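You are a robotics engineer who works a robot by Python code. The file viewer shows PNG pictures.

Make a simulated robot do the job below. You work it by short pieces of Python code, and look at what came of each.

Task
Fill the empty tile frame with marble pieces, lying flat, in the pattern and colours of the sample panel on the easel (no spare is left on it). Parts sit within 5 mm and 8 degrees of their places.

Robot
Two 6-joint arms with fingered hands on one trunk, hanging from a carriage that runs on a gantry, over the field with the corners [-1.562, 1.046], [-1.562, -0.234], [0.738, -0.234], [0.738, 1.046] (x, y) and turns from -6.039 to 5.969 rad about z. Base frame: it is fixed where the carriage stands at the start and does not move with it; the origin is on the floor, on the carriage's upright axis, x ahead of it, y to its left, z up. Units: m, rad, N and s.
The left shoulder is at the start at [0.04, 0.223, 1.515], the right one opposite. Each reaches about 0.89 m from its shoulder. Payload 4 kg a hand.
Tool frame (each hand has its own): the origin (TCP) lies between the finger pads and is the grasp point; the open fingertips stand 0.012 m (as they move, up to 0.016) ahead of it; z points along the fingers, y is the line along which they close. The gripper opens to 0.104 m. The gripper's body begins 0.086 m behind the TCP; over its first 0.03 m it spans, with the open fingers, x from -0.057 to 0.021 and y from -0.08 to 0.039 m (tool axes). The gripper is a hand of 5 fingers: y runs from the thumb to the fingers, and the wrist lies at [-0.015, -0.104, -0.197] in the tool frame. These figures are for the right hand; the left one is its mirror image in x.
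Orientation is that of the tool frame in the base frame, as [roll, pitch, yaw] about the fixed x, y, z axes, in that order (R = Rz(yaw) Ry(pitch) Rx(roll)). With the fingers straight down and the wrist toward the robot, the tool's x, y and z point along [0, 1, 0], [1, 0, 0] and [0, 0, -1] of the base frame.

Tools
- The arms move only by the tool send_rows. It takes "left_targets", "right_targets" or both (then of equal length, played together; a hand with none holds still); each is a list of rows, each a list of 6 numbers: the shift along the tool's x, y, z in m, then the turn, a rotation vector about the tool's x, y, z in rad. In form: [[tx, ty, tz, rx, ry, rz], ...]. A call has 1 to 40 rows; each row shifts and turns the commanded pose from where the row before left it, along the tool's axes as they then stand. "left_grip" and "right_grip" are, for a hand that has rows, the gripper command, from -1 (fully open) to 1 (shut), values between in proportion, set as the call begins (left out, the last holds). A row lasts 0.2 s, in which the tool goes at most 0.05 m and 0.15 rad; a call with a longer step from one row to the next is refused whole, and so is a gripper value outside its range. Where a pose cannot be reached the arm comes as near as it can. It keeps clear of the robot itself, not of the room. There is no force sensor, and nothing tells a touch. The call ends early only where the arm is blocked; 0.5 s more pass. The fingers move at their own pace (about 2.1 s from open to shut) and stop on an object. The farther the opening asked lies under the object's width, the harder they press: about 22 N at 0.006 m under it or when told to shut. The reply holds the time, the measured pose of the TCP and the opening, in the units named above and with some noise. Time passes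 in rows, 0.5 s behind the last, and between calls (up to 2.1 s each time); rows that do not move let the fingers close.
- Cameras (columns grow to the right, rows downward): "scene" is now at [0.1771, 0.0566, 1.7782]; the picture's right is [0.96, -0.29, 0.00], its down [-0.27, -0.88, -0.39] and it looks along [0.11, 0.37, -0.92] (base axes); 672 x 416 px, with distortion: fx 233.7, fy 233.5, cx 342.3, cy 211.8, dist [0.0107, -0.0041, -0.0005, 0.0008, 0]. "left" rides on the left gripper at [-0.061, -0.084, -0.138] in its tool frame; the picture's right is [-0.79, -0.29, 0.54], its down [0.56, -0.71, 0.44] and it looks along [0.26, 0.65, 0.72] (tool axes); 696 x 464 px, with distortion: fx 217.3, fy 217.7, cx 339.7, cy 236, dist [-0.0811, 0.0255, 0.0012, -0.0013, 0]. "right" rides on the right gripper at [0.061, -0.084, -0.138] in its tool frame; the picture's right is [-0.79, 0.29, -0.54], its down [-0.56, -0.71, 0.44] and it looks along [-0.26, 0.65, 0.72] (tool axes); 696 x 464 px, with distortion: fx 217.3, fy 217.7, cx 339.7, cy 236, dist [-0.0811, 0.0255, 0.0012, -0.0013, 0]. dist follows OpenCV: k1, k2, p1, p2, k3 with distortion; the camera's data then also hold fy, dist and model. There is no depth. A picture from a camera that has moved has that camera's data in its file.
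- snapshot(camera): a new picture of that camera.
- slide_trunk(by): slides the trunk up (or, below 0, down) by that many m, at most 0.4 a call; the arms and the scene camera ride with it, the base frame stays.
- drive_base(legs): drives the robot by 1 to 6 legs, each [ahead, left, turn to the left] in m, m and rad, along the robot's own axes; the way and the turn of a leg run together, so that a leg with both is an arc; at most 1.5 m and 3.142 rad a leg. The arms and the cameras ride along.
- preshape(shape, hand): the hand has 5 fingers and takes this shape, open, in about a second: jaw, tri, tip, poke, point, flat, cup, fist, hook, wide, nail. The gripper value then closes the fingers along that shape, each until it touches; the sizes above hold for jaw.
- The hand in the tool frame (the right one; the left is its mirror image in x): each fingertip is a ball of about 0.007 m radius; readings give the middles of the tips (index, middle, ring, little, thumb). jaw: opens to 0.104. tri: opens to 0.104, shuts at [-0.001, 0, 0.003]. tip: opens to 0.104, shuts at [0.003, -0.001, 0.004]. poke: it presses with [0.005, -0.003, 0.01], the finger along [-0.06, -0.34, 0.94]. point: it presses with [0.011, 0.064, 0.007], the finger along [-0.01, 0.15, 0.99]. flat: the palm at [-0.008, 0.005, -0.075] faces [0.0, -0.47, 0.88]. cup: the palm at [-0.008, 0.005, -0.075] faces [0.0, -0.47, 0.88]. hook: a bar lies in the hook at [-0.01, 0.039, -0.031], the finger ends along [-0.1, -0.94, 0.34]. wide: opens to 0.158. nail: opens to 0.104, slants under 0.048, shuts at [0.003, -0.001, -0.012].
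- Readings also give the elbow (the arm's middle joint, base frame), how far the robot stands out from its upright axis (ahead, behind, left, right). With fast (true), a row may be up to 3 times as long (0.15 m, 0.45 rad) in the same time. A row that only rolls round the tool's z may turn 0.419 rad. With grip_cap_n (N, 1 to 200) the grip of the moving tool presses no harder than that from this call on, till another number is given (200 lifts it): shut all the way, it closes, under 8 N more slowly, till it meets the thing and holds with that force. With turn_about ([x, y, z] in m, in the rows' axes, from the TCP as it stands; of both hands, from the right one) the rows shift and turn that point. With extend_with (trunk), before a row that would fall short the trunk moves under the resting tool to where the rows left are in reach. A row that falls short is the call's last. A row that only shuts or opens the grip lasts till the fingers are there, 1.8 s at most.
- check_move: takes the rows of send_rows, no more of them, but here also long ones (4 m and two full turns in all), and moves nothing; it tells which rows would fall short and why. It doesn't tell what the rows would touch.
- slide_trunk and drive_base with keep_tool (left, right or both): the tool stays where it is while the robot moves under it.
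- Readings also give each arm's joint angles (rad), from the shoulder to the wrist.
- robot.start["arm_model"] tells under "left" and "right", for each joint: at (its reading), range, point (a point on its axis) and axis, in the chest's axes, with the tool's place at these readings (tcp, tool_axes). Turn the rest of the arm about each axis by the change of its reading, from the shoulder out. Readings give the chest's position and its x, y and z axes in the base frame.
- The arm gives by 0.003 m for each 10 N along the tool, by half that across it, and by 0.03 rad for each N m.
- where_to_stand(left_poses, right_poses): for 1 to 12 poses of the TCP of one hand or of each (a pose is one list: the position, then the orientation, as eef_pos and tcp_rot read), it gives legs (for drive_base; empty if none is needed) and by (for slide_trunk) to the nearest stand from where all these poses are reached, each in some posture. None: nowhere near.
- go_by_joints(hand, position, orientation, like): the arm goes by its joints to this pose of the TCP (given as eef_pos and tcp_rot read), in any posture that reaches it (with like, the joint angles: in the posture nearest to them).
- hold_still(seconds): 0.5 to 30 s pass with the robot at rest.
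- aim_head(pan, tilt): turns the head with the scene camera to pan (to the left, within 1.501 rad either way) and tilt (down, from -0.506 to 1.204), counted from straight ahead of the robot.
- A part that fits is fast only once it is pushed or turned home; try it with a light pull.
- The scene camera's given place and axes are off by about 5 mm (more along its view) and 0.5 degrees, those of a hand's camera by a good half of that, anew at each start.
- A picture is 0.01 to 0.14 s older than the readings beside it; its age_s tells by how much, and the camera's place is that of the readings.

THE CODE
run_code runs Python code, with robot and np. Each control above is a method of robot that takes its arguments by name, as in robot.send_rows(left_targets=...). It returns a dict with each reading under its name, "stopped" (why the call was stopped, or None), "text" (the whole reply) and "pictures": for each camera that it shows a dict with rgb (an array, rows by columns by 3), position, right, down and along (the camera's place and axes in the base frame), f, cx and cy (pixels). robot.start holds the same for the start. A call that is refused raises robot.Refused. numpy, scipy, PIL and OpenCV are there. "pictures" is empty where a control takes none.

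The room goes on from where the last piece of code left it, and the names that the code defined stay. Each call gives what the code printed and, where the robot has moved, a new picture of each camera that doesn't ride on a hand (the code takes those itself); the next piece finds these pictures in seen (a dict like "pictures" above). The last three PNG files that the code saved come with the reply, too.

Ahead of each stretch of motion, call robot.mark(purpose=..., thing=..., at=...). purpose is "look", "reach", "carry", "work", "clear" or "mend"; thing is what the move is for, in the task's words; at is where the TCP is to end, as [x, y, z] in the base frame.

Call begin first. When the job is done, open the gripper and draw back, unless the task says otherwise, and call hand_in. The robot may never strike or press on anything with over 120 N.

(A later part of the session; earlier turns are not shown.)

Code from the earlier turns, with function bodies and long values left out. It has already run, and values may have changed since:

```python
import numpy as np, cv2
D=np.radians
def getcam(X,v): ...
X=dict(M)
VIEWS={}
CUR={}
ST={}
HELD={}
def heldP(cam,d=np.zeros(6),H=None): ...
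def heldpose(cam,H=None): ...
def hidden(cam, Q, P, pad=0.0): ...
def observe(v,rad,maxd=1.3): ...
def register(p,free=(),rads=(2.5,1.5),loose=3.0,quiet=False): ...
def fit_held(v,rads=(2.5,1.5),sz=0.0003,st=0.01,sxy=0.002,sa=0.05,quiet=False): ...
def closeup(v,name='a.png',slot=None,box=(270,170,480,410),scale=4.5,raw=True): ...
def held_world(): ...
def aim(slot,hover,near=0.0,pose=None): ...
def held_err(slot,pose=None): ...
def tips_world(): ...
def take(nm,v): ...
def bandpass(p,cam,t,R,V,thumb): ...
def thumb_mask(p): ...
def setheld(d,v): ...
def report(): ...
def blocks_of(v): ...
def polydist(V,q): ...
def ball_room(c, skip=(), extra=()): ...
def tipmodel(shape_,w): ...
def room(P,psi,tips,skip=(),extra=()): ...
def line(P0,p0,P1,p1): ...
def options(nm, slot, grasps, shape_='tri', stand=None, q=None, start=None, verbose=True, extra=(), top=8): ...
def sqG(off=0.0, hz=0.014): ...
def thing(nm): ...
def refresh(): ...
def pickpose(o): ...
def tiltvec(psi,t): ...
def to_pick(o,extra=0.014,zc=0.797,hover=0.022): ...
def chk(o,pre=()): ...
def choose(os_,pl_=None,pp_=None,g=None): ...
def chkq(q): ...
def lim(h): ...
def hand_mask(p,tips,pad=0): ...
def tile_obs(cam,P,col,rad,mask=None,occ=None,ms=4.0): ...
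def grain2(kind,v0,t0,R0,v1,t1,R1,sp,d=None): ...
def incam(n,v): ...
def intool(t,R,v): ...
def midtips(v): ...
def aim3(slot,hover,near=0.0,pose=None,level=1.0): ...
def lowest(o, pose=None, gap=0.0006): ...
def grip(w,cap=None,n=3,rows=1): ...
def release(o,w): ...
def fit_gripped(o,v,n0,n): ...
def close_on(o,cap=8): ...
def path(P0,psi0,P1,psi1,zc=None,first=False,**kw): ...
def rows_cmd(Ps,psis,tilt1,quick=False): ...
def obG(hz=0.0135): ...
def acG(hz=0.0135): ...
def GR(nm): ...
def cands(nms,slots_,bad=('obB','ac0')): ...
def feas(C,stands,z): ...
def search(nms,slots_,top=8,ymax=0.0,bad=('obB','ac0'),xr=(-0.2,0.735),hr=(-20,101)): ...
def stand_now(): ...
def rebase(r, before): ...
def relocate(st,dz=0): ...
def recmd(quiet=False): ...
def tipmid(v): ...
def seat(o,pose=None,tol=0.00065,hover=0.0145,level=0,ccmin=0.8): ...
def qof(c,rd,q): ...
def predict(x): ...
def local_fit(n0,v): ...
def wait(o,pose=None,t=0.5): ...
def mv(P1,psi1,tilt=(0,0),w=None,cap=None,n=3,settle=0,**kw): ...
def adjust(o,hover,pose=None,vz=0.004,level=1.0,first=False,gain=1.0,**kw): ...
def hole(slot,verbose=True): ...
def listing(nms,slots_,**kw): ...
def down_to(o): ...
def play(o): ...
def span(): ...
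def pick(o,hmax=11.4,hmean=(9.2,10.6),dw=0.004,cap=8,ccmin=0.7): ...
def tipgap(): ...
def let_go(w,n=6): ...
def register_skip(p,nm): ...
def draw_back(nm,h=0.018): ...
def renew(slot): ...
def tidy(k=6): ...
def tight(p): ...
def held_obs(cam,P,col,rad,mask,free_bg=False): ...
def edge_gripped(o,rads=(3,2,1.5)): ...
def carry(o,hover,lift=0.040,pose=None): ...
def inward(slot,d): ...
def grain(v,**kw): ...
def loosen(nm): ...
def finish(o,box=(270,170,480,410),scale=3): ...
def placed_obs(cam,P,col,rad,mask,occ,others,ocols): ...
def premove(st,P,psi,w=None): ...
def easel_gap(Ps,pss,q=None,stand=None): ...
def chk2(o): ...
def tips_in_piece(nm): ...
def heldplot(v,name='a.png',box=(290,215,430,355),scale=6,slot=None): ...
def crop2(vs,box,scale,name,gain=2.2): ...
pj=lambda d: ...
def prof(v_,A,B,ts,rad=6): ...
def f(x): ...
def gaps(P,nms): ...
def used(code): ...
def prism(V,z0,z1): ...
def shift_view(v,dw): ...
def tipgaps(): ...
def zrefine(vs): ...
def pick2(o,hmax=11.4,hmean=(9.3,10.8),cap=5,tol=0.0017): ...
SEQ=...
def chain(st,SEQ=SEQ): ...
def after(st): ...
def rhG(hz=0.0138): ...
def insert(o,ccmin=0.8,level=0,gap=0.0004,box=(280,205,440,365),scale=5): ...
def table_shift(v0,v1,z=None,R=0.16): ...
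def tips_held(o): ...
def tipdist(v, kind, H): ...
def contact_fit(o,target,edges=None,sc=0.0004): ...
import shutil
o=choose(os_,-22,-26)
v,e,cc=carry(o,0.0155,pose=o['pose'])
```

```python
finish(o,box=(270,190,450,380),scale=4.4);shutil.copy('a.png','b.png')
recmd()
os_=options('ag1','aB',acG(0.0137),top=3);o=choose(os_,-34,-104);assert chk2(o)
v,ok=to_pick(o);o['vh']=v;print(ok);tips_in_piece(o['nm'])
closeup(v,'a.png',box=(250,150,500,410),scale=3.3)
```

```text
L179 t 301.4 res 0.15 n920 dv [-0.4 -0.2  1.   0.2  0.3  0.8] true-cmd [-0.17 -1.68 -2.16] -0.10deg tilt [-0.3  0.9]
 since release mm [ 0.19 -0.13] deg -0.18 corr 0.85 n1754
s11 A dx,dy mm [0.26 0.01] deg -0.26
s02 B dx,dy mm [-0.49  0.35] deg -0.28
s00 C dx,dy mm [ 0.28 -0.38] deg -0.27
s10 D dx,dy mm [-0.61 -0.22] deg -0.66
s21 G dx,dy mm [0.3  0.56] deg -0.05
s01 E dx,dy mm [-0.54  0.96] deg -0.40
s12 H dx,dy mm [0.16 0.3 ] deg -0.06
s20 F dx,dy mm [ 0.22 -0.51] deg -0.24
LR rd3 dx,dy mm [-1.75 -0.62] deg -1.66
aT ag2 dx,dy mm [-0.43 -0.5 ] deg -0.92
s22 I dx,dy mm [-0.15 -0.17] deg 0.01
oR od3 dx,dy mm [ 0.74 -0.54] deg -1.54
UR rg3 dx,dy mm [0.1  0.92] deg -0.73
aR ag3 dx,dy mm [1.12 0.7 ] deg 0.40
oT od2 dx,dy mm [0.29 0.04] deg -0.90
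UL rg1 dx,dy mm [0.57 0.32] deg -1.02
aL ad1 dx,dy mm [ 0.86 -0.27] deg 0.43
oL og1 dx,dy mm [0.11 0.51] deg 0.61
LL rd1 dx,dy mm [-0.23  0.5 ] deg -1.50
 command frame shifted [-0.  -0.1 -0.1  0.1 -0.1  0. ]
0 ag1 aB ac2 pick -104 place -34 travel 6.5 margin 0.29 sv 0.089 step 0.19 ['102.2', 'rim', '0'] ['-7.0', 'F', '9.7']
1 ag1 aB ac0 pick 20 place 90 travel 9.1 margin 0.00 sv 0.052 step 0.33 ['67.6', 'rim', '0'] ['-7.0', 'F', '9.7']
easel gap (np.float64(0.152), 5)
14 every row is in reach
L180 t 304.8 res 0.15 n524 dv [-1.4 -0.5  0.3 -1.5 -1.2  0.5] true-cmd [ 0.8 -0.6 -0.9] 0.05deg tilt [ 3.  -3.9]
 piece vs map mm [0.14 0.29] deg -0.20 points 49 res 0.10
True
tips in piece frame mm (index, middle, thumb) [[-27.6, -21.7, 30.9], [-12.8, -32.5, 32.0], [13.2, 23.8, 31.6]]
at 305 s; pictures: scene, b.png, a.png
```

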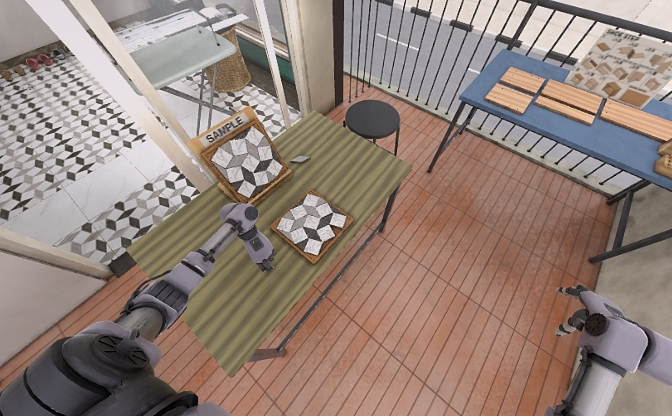

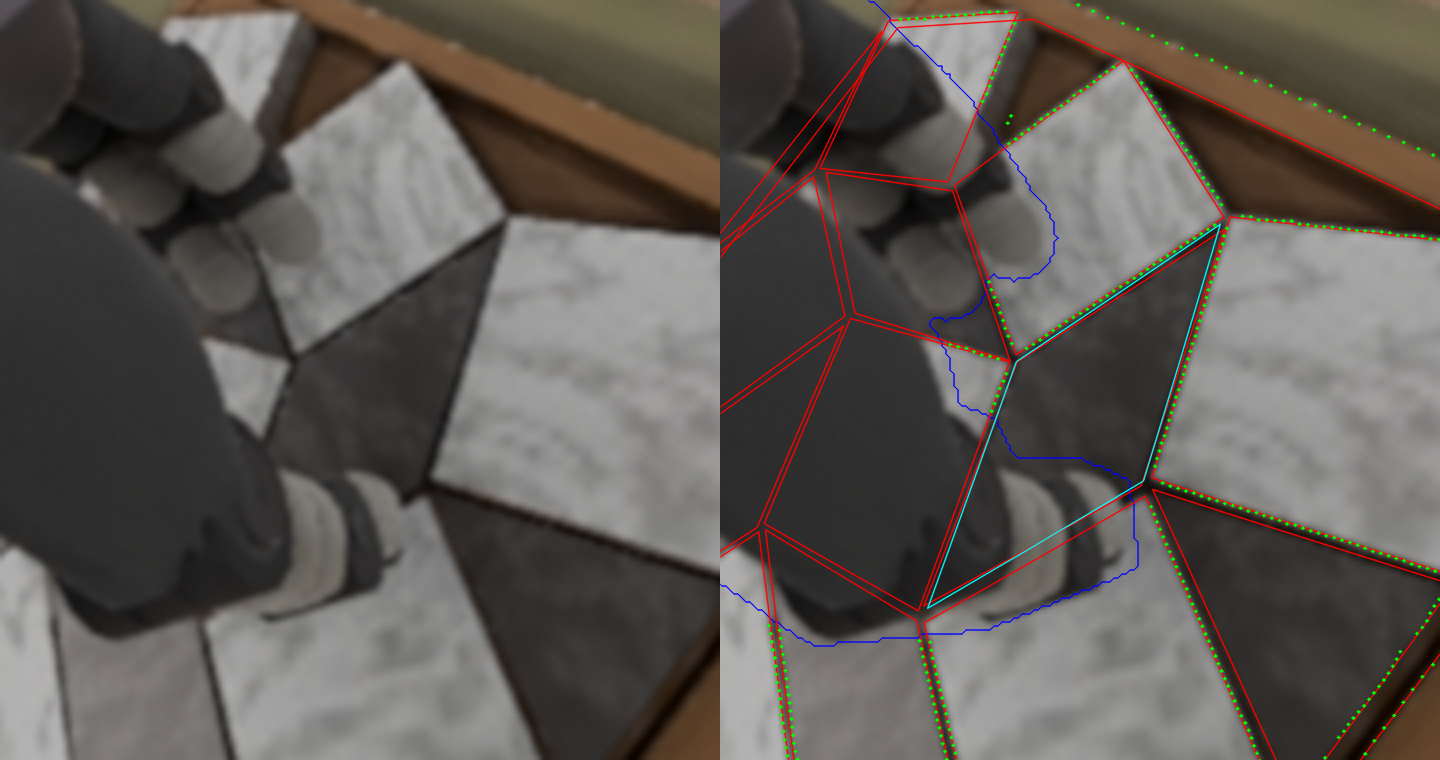

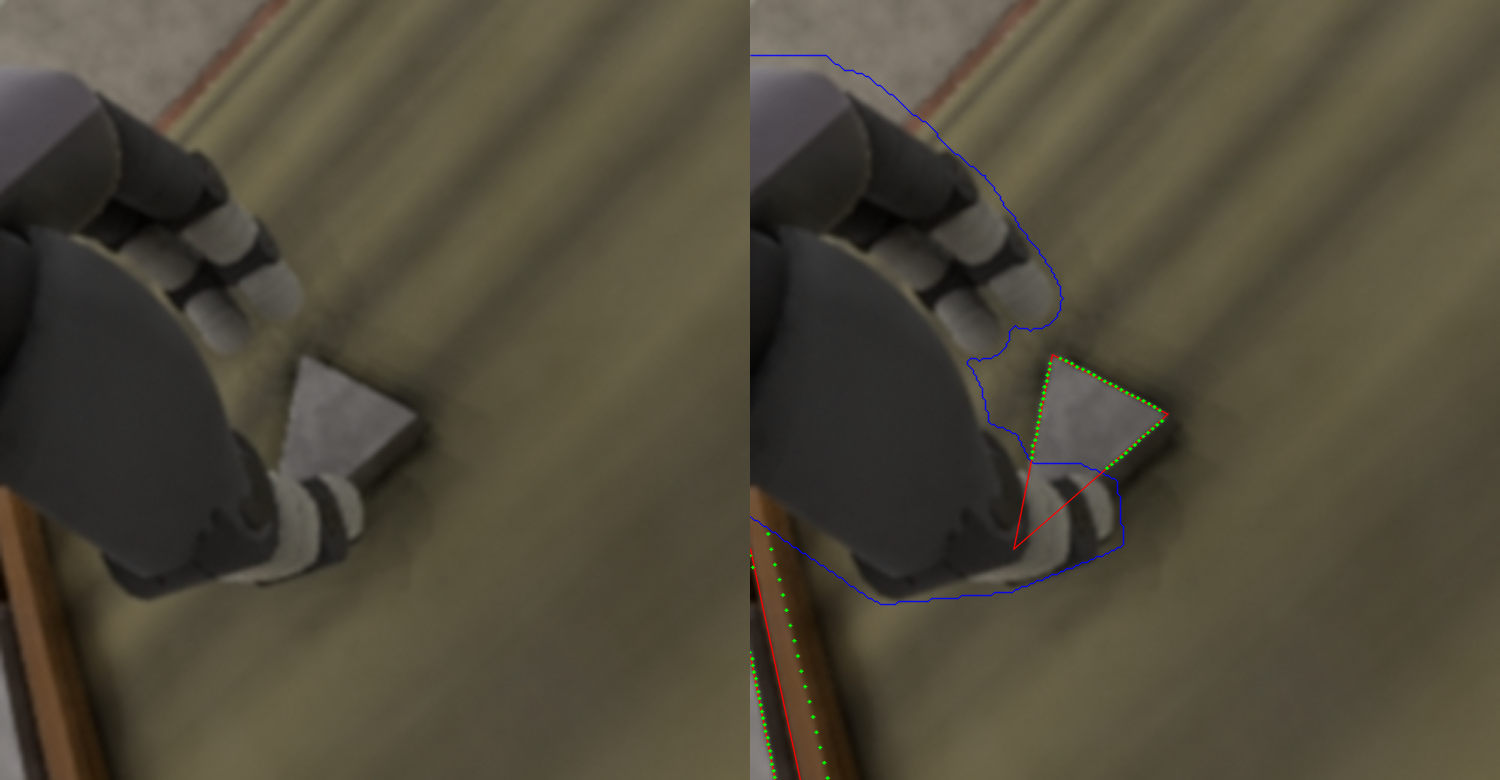

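```python
pick2(o,hmax=11.7,hmean=(9.2,11.1),cap=5);tips_held(o);print(np.round(tipdist(o['vg'],'ac',HELD)*1000,1))
```

```text
L181 t 305.8 res 0.17 n397 dv [-0.2 -1.2  0.6 -1.1 -0.5  1.6] true-cmd [ 0.95 -1.26 -0.91] -0.23deg tilt [ 2.5 -4.9]
 at grasp: error in tool axes mm [0.42 0.4  0.23] tips over base [ 9.4 10.5 10. ]
L180 L181 n 22593 corr mm/mrad [ 0.04  0.19  0.22  0.1   0.58 -0.56] sd [0.1  0.08 0.15] rms 0.0044
 tips over table [ 9.5 10.6 10.1]
L182 t 307.6 res 0.16 n343 dv [-0.5 -0.6  0.2 -0.9 -0.6  0.5] true-cmd [ 0.41 -0.69 -1.02] -0.30deg tilt [ 2.5 -3.7]
 w 0.0254 tips [[-0.0067, 0.0189, 0.0045], [0.0094, 0.0189, 0.0039], [-0.0007, -0.0229, 0.0034]] over base [9.2 9.9 9.5]
 moved by grip (grain) mm [1.02 1.27] deg 0.11 corr 0.56 n685 sd [ 0.18  0.29 23.01]
L180 L182 n 25279 corr mm/mrad [ 0.17 -0.18  0.14  0.01  1.46  0.64] sd [0.09 0.07 0.14] rms 0.0041
L181 L182 n 24247 corr mm/mrad [ 0.21 -0.38  0.06  0.15  0.8   1.01] sd [0.1  0.08 0.15] rms 0.0029
 tips over table [ 9.3 10.   9.6]
 span less nominal -4.3
 moved by grip (edges) mm [0.26 0.65] deg 0.13 res 0.09 n39 sd [0.09 0.15 8.98]
tips in piece frame [[-21.4, -13.0, 9.3], [-8.1, -22.0, 10.0], [7.1, 18.2, 9.6]]
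[4.  7.2 3.4]
at 308 s; pictures: scene, a.png
```

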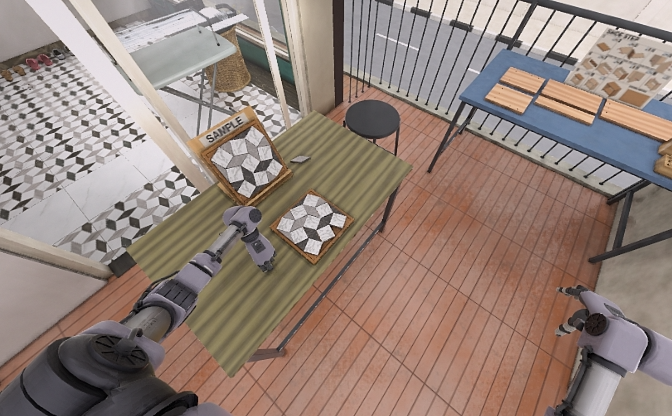

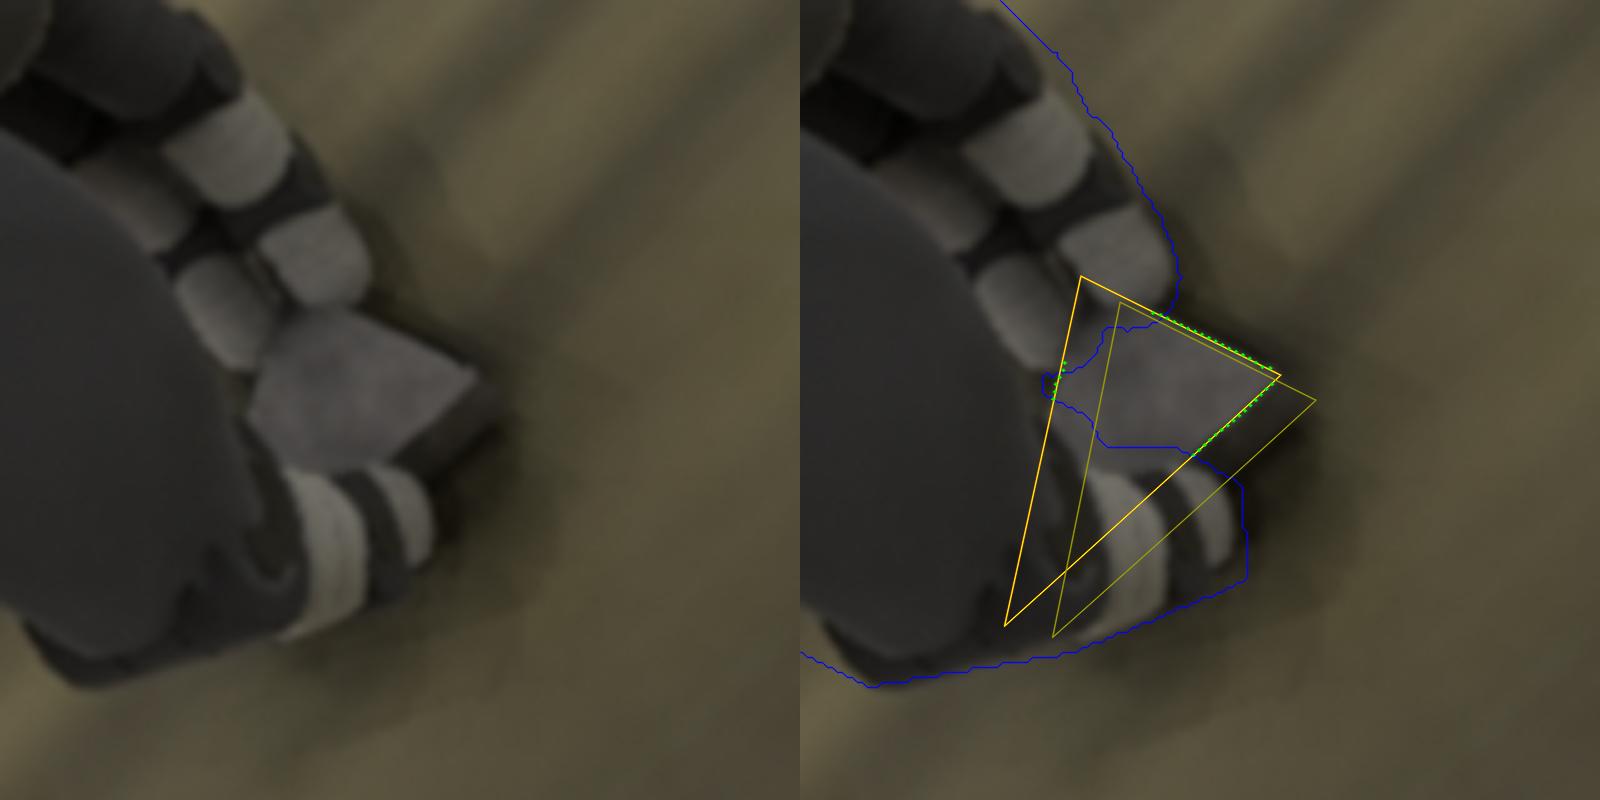

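```python
o['pose']=inward(o['slot'],0.0006);hole(o['slot'])
v,e,cc=carry(o,0.0155,pose=o['pose']);print(play(o),cc)
closeup(v,'a.png',slot=o['slot'],box=(280,205,440,365),scale=5)
assert cc>0.85 and np.abs(e[:2]).max()<0.0035 and abs(e[2])<0.06
insert(o,gap=0.0004)
```

```text
aB ['D', 'rim', 'F'] offset mm [-0.26 -0.07] deg -0.36 play 1.97 mm
L183 t 310.9 res 0.19 n700 dv [ 0.7  0.7  0.5 -1.2 -0.7  1.6] true-cmd [ 0.07 -1.6   0.29] -0.34deg tilt [ 0.  -2.7]
 grain: tips moved [ 0.1 -0.3  0.1] rest mm [ 0.02 -0.15 -0.01] deg [ 1.54 -0.35  0.71] corr 0.93 n668 sd [ 0.1  0.3  0.3 15.4 19.9 12.4]
 +edges: rest mm [ 0.01 -0.15 -0.01] deg [ 1.64 -0.3   0.62] res 0.19 n32 sd [ 0.1  0.2  0.3 12.  19.2 10. ]
 held vs aB dx,dy mm [-0.59 -0.75] deg 0.57 bottom corners over floor [16.8 17.4 16. ]
0.0010783310683798598 0.9321009532818344
 held vs aB dx,dy mm [-0.59 -0.75] deg 0.57 bottom corners over floor [16.8 17.4 16. ]
 play 1.08
L184 t 311.8 res 0.17 n691 dv [ 0.1  1.2  0.6  0.1 -0.4 -0.3] true-cmd [-0.14 -1.93 -0.98] -0.04deg tilt [ 1.4 -0.8]
 grain: tips moved [ 0.1 -0.3  0.1] rest mm [ 0.01 -0.12 -0.02] deg [ 1.7  -0.4   0.67] corr 0.94 n671 sd [ 0.1  0.3  0.3 14.1 19.1 12.2]
 +edges: rest mm [-0.02 -0.13  0.02] deg [ 1.37 -0.63  0.46] res 0.26 n37 sd [ 0.1  0.2  0.3 10.5 18.   9.7]
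 held vs aB dx,dy mm [-0.41 -0.55] deg 0.34 bottom corners over floor [9.5 9.6 8.5]
 play 1.30 tip gaps [array([ 5.93, -0.08, -0.08]), array([ 5.32, -0.02, -0.14])]
at 312 s; pictures: scene, a.png, b.png
```

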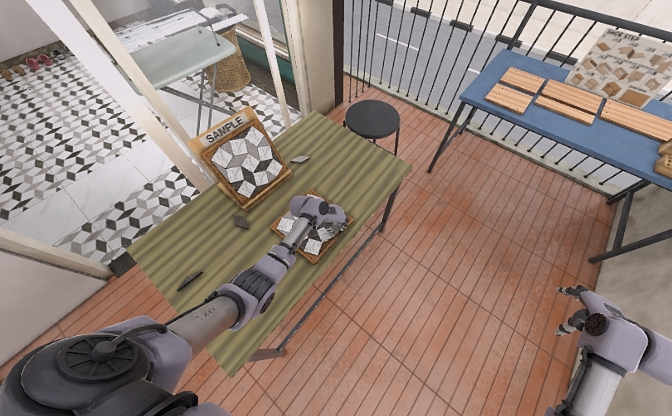

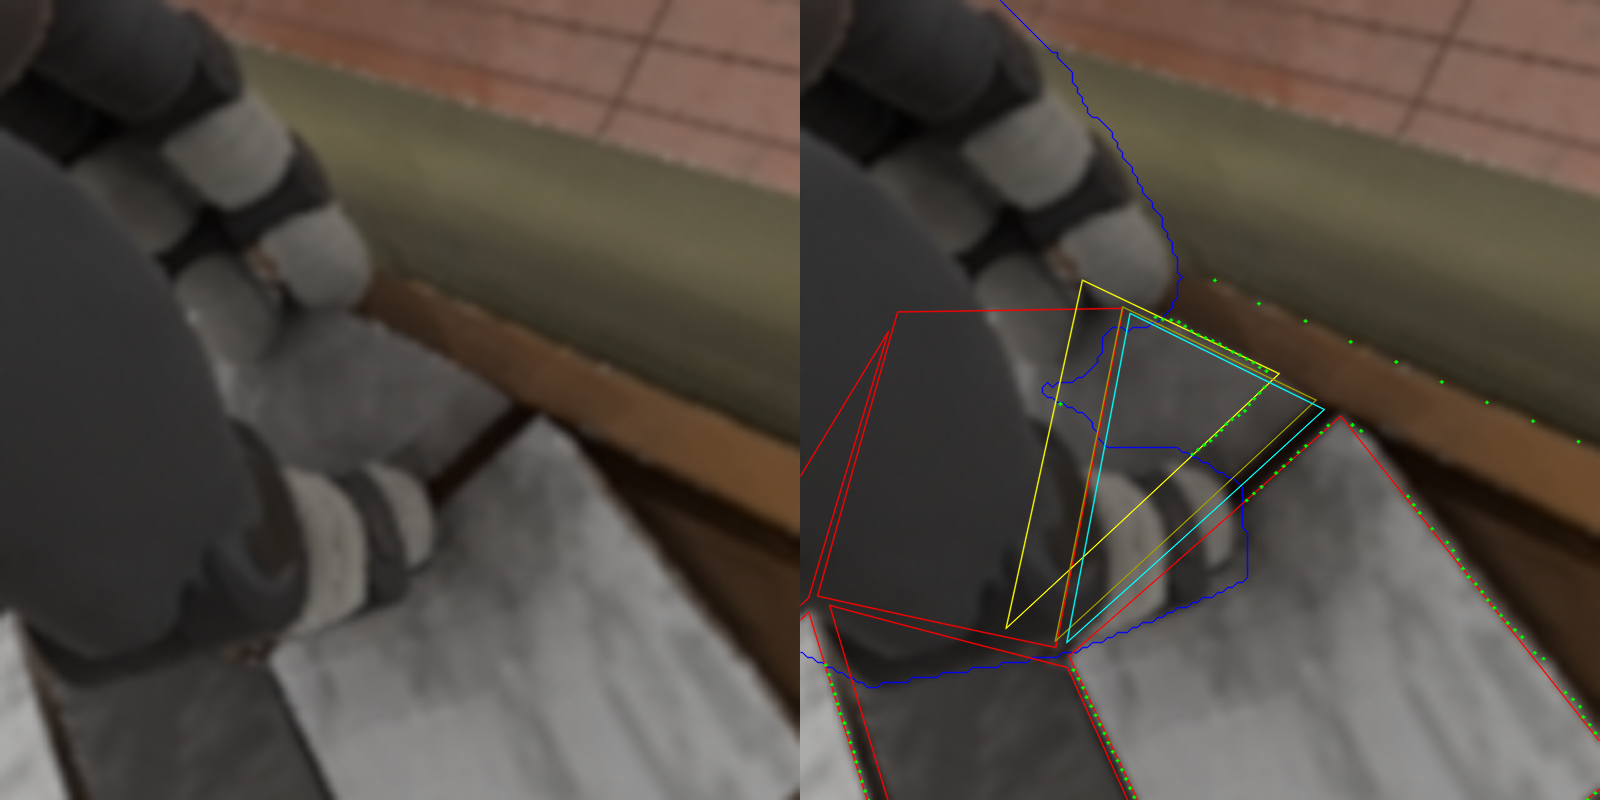

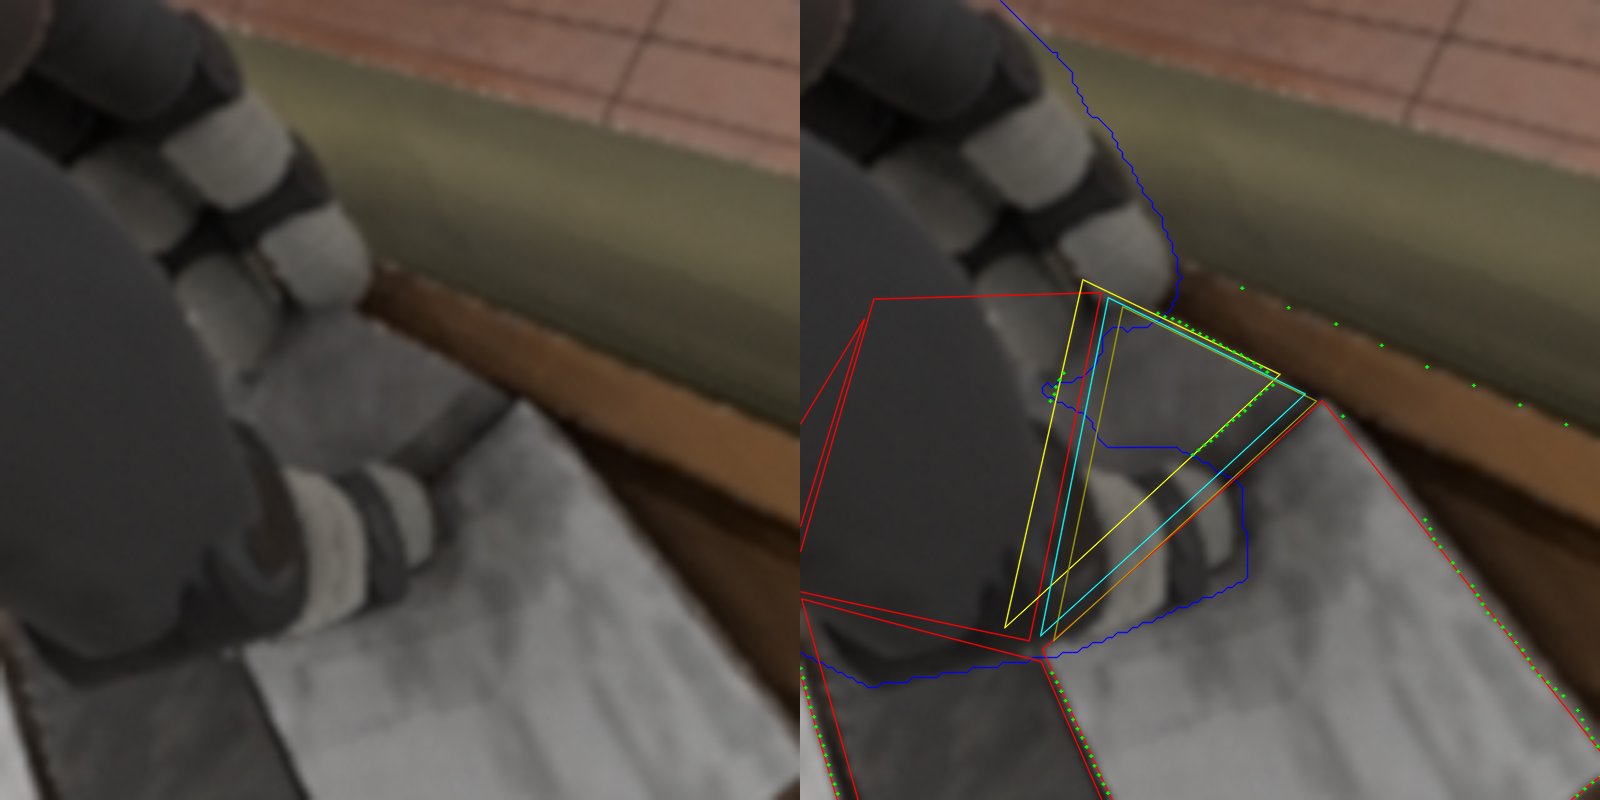

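```python
release(o,0.036);closeup(ST['v'],'b.png',slot=o['slot'],box=(280,205,440,365),scale=5)
```

```text
L185 t 313.2 res 0.18 n711 dv [ 0.1  1.3  0.4  0.5 -0.3 -0.2] true-cmd [-0.14 -1.54 -0.85] -0.04deg tilt [1.2 0.1]
 moved on release mm [0.48 0.17] deg -1.13 corr 0.76 n684
 free fit: height mm -0.84 (2.11) tilt deg [0.8 0.3] [2.4 3.1] corr 0.76
at 313 s; pictures: scene, b.png
```

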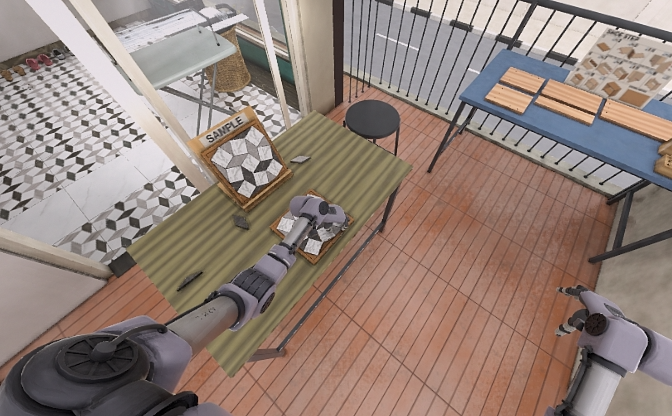

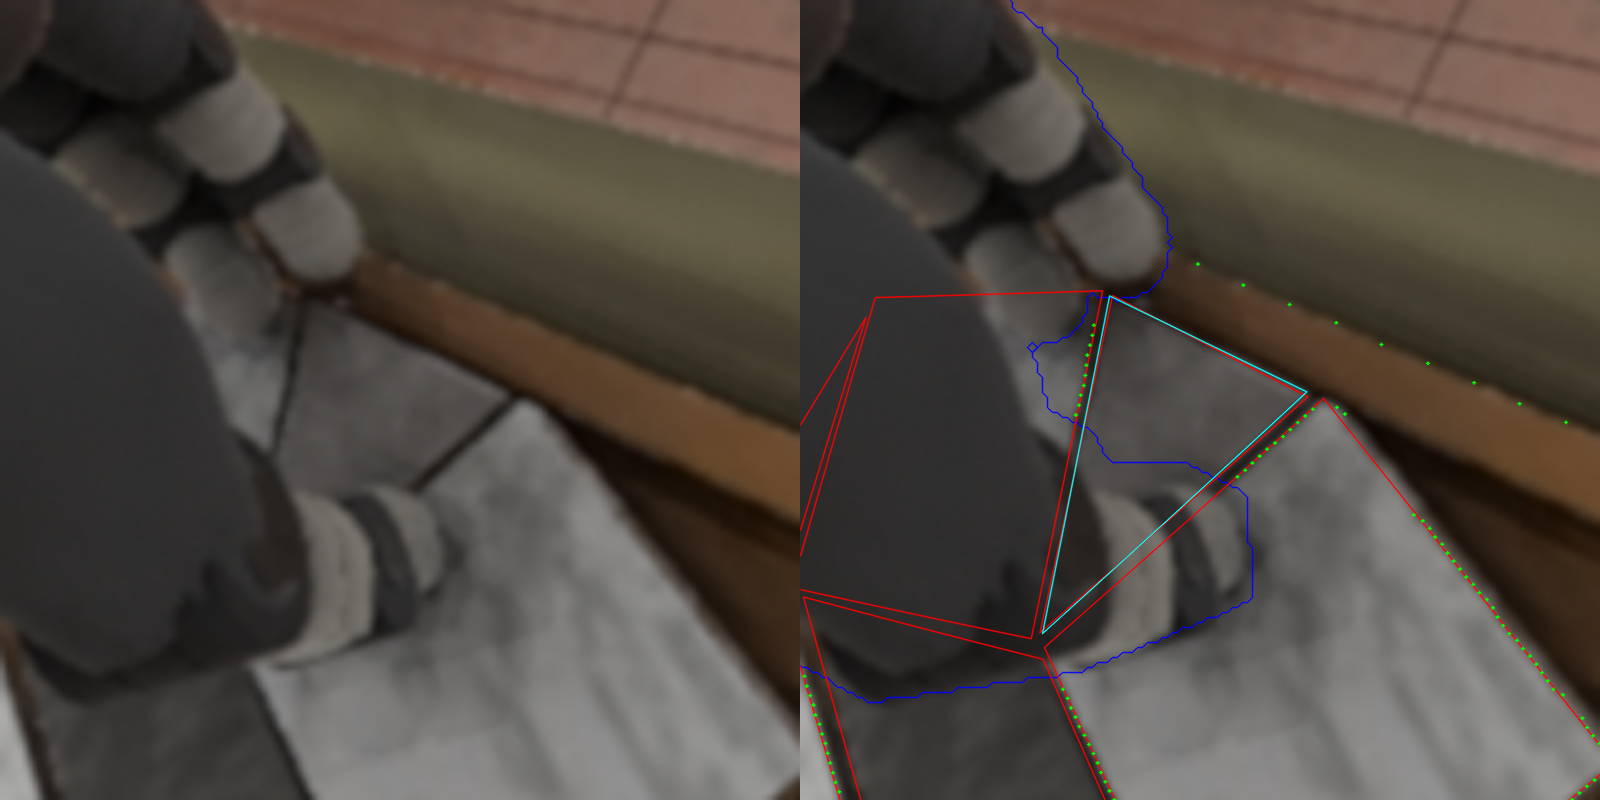

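```python
finish(o,box=(270,190,450,380),scale=4.4)
recmd()
cur=stand_now();print(cur)
options('od1','oB',obG(0.0133),top=3)
for dx,dy,dh in ((0,0.03,0),(0,0.05,0),(0,0.07,0),(0,0.09,0),(0.02,0.06,0),(-0.02,0.06,0),(0,0.05,5)):
    chain((cur[0]+dx,cur[1]+dy,cur[2]+D(dh),cur[3]),SEQ[-1:])
```

```text
L186 t 314.1 res 0.19 n759 dv [ 0.8 -0.2 -1.2 -1.  -0.5  0.1] true-cmd [-1.1  -1.25 -1.93] -0.04deg tilt [ 0.6 -0.3]
 since release mm [-0.28 -0.51] deg 0.14 corr 0.59 n684
s11 A dx,dy mm [0.23 0.17] deg -0.32
s02 B dx,dy mm [-0.46  0.39] deg -0.30
s00 C dx,dy mm [ 0.29 -0.46] deg -0.23
s10 D dx,dy mm [-0.57 -0.1 ] deg -0.54
s21 G dx,dy mm [0.29 0.54] deg -0.05
s01 E dx,dy mm [-0.47  1.  ] deg -0.46
s12 H dx,dy mm [0.16 0.3 ] deg -0.06
s20 F dx,dy mm [ 0.21 -0.5 ] deg -0.19
LR rd3 dx,dy mm [-1.75 -0.62] deg -1.66
aT ag2 dx,dy mm [-0.42 -0.5 ] deg -0.92
s22 I dx,dy mm [-0.15 -0.19] deg 0.00
oR od3 dx,dy mm [ 0.71 -1.  ] deg -1.52
UR rg3 dx,dy mm [0.1 0.9] deg -0.71
aR ag3 dx,dy mm [1.12 0.74] deg 0.40
oT od2 dx,dy mm [0.29 0.04] deg -0.90
UL rg1 dx,dy mm [0.52 0.3 ] deg -0.97
aL ad1 dx,dy mm [ 0.87 -0.27] deg 0.43
oL og1 dx,dy mm [0.12 0.57] deg 0.58
LL rd1 dx,dy mm [-0.23  0.5 ] deg -1.50
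aB ag1 dx,dy mm [-0.61  0.33] deg 0.09
 command frame shifted [ 0.  -0.1 -0.1  0.  -0.1  0. ]
(np.float64(-0.0285), np.float64(-0.1349), np.float64(0.13561779109125982), np.float64(1.3664))
0 od1 oB obB pick -96 place -90 travel 10.7 margin 0.22 sv 0.018 step 0.22 ['328.9', 'rim', '0'] ['-7.0', 'rd1', '8.3']
[-0.028 -0.105  7.77   1.366] 0.100 od1 m0.28 sv0.050 s0.18
[-0.028 -0.085  7.77   1.366] 0.138 od1 m0.27 sv0.058 s0.17
[-0.028 -0.065  7.77   1.366] 0.148 od1 m0.23 sv0.060 s0.17
[-0.028 -0.045  7.77   1.366] 0.151 od1 m0.20 sv0.060 s0.19
[-0.008 -0.075  7.77   1.366] 0.139 od1 m0.26 sv0.058 s0.18
[-0.048 -0.075  7.77   1.366] 0.149 od1 m0.24 sv0.060 s0.18
[-0.028 -0.085 12.77   1.366] 0.148 od1 m0.18 sv0.060 s0.17
at 314 s; pictures: scene, a.png
```

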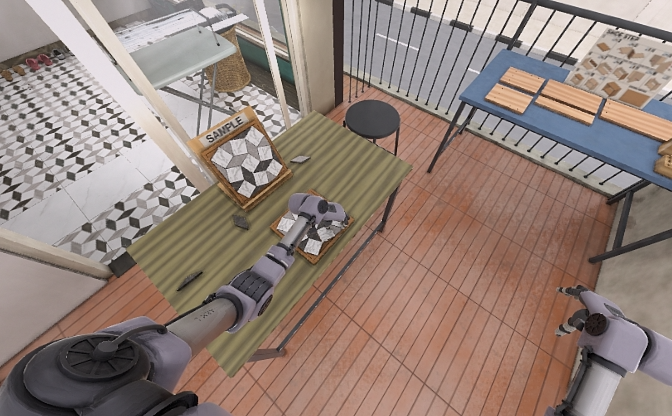

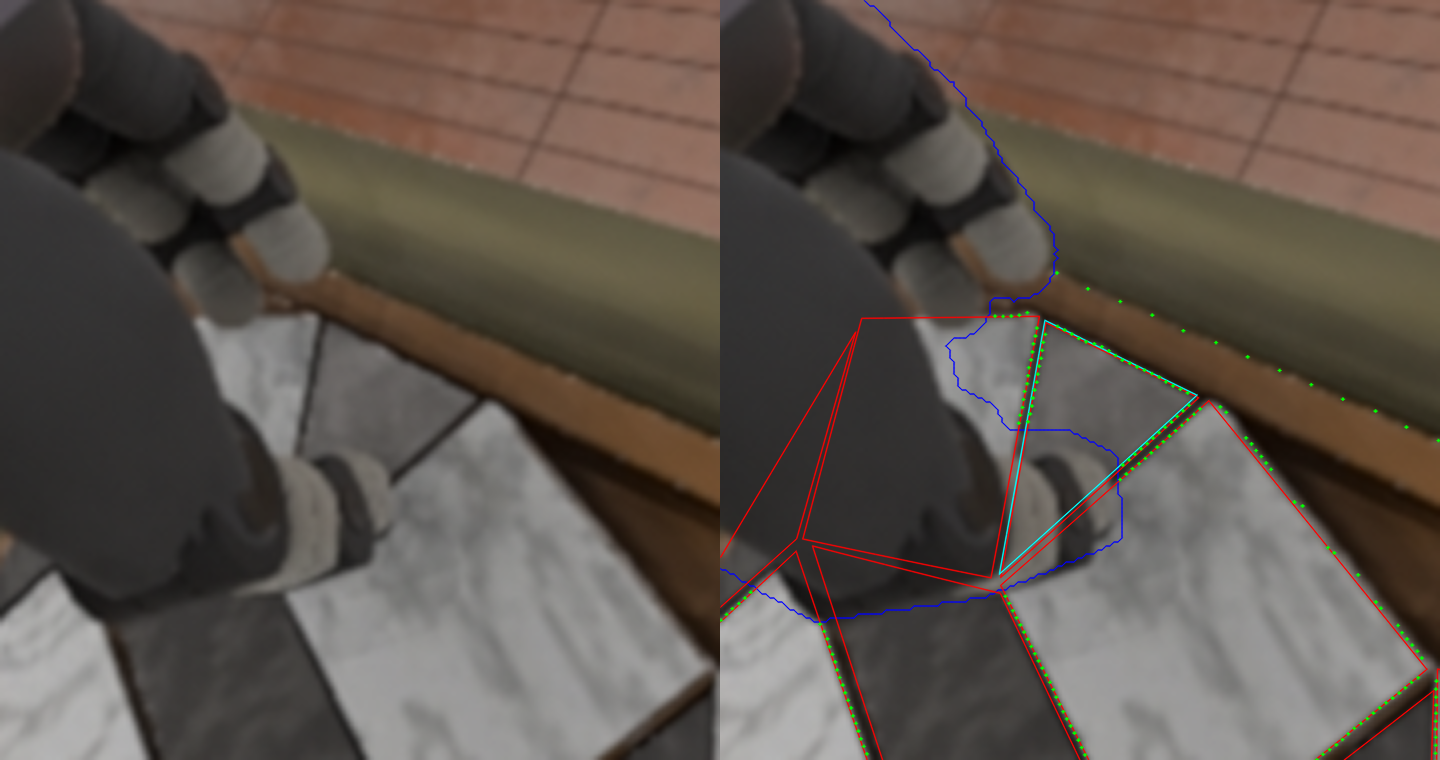

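```python
st=(cur[0]-0.005,cur[1]+0.052,cur[2],cur[3])
n=CUR['od1'];robot.mark(purpose='reach',thing=thing('od1'),at=[X[n+'x'],X[n+'y'],0.76])
v=relocate(st);print(stand_now(),ST['TP'],ST['rd']['stopped'])
os_=options('od1','oB',obG(0.0132),top=3);o=choose(os_,-90,-96);assert chk2(o)
v,ok=to_pick(o);o['vh']=v;print(ok);tips_in_piece(o['nm'])
closeup(v,'a.png',box=(250,150,500,410),scale=3.3)
```

```text
L187 dv [ 0.2 -0.4 -0.8 -0.9 -0.4 -0.1] stand [-0.032 -0.083  0.136  1.368] TCP [0.4878 0.2618 0.7955] psi -34.6 None
(np.float64(-0.0322), np.float64(-0.0826), np.float64(0.13571687335001112), np.float64(1.3675)) [0.48776246 0.26183764 0.79546874] None
0 od1 oB obB pick -96 place -90 travel 10.7 margin 0.26 sv 0.058 step 0.17 ['328.9', 'rim', '0'] ['-7.0', 'rd1', '8.4']
easel gap (np.float64(0.129), 5)
9 every row is in reach
L188 t 319.6 res 0.11 n89 dv [ 0.5 -0.3  1.5 -0.8 -2.6 -0.4] true-cmd [-1.32  1.06 -2.94] -0.27deg tilt [ 7.5 -2.3]
 piece vs map mm [-1.62  0.7 ] deg -0.57 points 45 res 0.10
False
tips in piece frame mm (index, middle, thumb) [[-20.2, 7.4, 29.0], [-20.4, -10.1, 29.4], [29.6, 0.9, 28.3]]
at 320 s; pictures: scene, a.png
```

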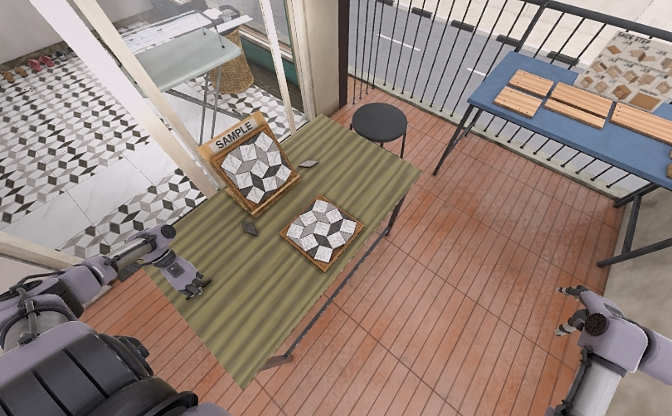

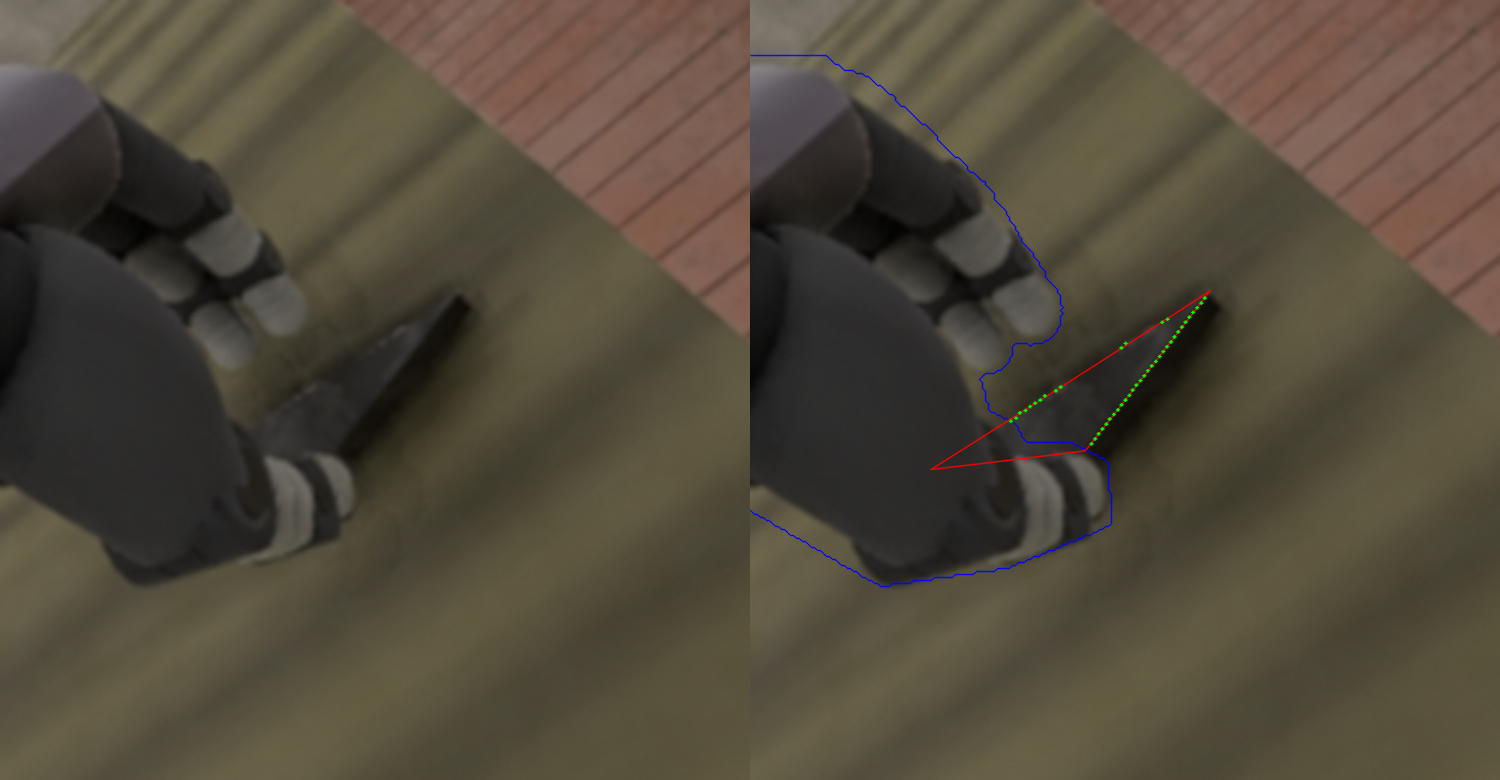

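```python
print(ST['rd']['left_eef_pos'],ST['TP'])
vs=[o['vh']];v,e=down_to(o);vs.append(v);h=zrefine(vs);tips_in_piece('od1');print(ST['rd']['left_eef_pos'],ST['TP'],ST['TP'][2]-X['zt'])
for v_ in ('L107','L135','L162','L163','L172','L181',v):
    print(v_,'read',VIEWS[v_]['rd']['left_eef_pos'][2],'cam read',np.round(VIEWS[v_]['position'][2],4),'cam fit',np.round(getcam(X,v_).o[2],4))
crop2(['L107','L135',v],(310,225,410,325),5.4,'a.png')
```

```text
[-0.0151, 0.5116, 0.78] [-0.01601328  0.51240001  0.77847518]
L189 t 320.6 res 0.14 n83 dv [-0.4  1.8 -0.6  1.1 -1.3 -1. ] true-cmd [-0.89  1.07 -1.83] 0.08deg tilt [ 5.1 -0.9]
 at grasp: error in tool axes mm [ 0.43 -0.03 -1.11] tips over base [11.  11.4 10.3]
L188 L189 n 15555 corr mm/mrad [ 0.01 -0.17 -0.44 -1.7  -1.12  0.64] sd [0.13 0.07 0.11] rms 0.0047
 tips over table [10.8 11.2 10.1]
tips in piece frame mm (index, middle, thumb) [[-20.6, 7.2, 10.8], [-20.8, -10.3, 11.2], [29.3, 0.7, 10.1]]
[-0.0147, 0.5097, 0.762] [-0.01585713  0.51204449  0.76029695] 0.014086323778632726
L107 read 0.7608 cam read 0.8969 cam fit 0.8941
L135 read 0.7611 cam read 0.8959 cam fit 0.8944
L162 read 0.7592 cam read 0.8942 cam fit 0.8928
L163 read 0.7592 cam read 0.8961 cam fit 0.8936
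L172 read 0.7616 cam read 0.8969 cam fit 0.8949
L181 read 0.7611 cam read 0.895 cam fit 0.8935
L189 read 0.762 cam read 0.8972 cam fit 0.8942
at 321 s; pictures: scene, a.png
```

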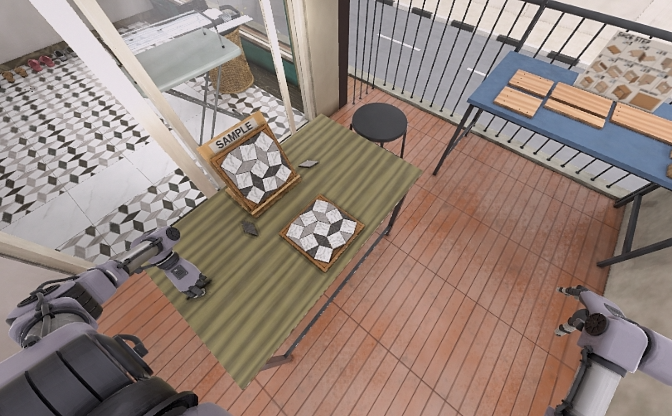

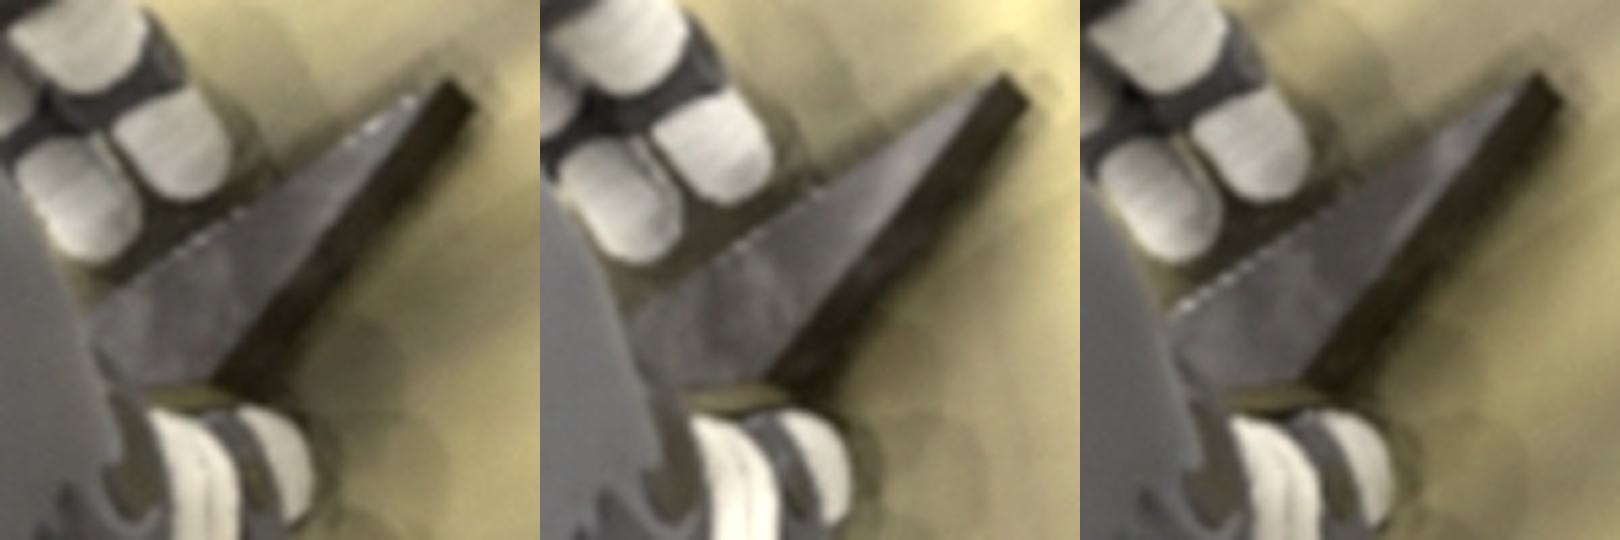

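```python
o['G']=o['G'][:4]+(0.0128,)
v,e=down_to(o);vs.append(v);h=zrefine(vs);tips_in_piece('od1');hT=ST['TP'][2]-X['zt'];print(hT,ST['rd']['left_eef_pos'])
assert 0.0118<hT<0.0138 and np.abs(e[:2]).max()<0.002
v=close_on(o,5);vs.append(v);zrefine(vs);print(' span less nominal %.1f'%((span()-0.014-o['G'][3])*1000))
edge_gripped(o);tips_held(o);closeup(v,'a.png',box=(280,205,440,365),scale=5);print(np.round(tipdist(o['vg'],'ob',HELD)*1000,1))
```

```text
L190 t 321.2 res 0.17 n89 dv [-0.7  0.3 -0.6  0.7 -0.6 -1.1] true-cmd [-0.68  1.75 -2.45] -0.16deg tilt [ 6.  -0.9]
 at grasp: error in tool axes mm [ 0.13 -0.71  0.38] tips over base [9.1 9.5 8.4]
L188 L190 n 15558 corr mm/mrad [ 0.21 -0.05 -0.14 -1.62 -0.13  1.51] sd [0.12 0.07 0.11] rms 0.0046
L189 L190 n 14786 corr mm/mrad [0.12 0.14 0.14 0.52 1.02 0.9 ] sd [0.13 0.07 0.12] rms 0.0038
 tips over table [9.1 9.5 8.4]
tips in piece frame mm (index, middle, thumb) [[-19.8, 7.7, 9.1], [-20.2, -9.8, 9.5], [29.9, 0.7, 8.4]]
0.012402296138160573 [-0.0152, 0.5126, 0.7595]
L191 t 322.8 res 0.17 n44 dv [-0.2 -0.  -0.4  0.1  0.9 -0.1] true-cmd [-0.41  1.48 -2.3 ] -0.09deg tilt [ 4.2 -1.3]
 w 0.0151 tips [[-0.007, 0.0128, 0.0037], [0.0095, 0.0131, 0.0039], [0.0002, -0.0194, 0.0032]] over base [9.1 8.9 9. ]
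 moved by grip (grain) mm [0.68 1.28] deg -1.02 corr 0.73 n461 sd [ 0.36  0.22 20.27]
L188 L191 n 18185 corr mm/mrad [-0.34  0.23 -0.32  0.58 -1.39  0.83] sd [0.12 0.06 0.11] rms 0.0048
L189 L191 n 17342 corr mm/mrad [-0.23  0.38 -0.06  2.68 -0.06 -0.03] sd [0.12 0.07 0.12] rms 0.0044
L190 L191 n 17282 corr mm/mrad [-0.38  0.25 -0.18  2.18 -1.08 -1.04] sd [0.12 0.07 0.12] rms 0.0033
 tips over table [8.9 8.8 8.8]
 span less nominal -2.4
 moved by grip (edges) mm [0.48 2.29] deg 0.47 res 0.14 n58 sd [0.38 0.23 6.14]
tips in piece frame [[-10.9, 7.4, 8.9], [-11.4, -9.1, 8.8], [21.3, -0.2, 8.8]]
[7.  7.6 4.8]
at 323 s; pictures: scene, a.png
```

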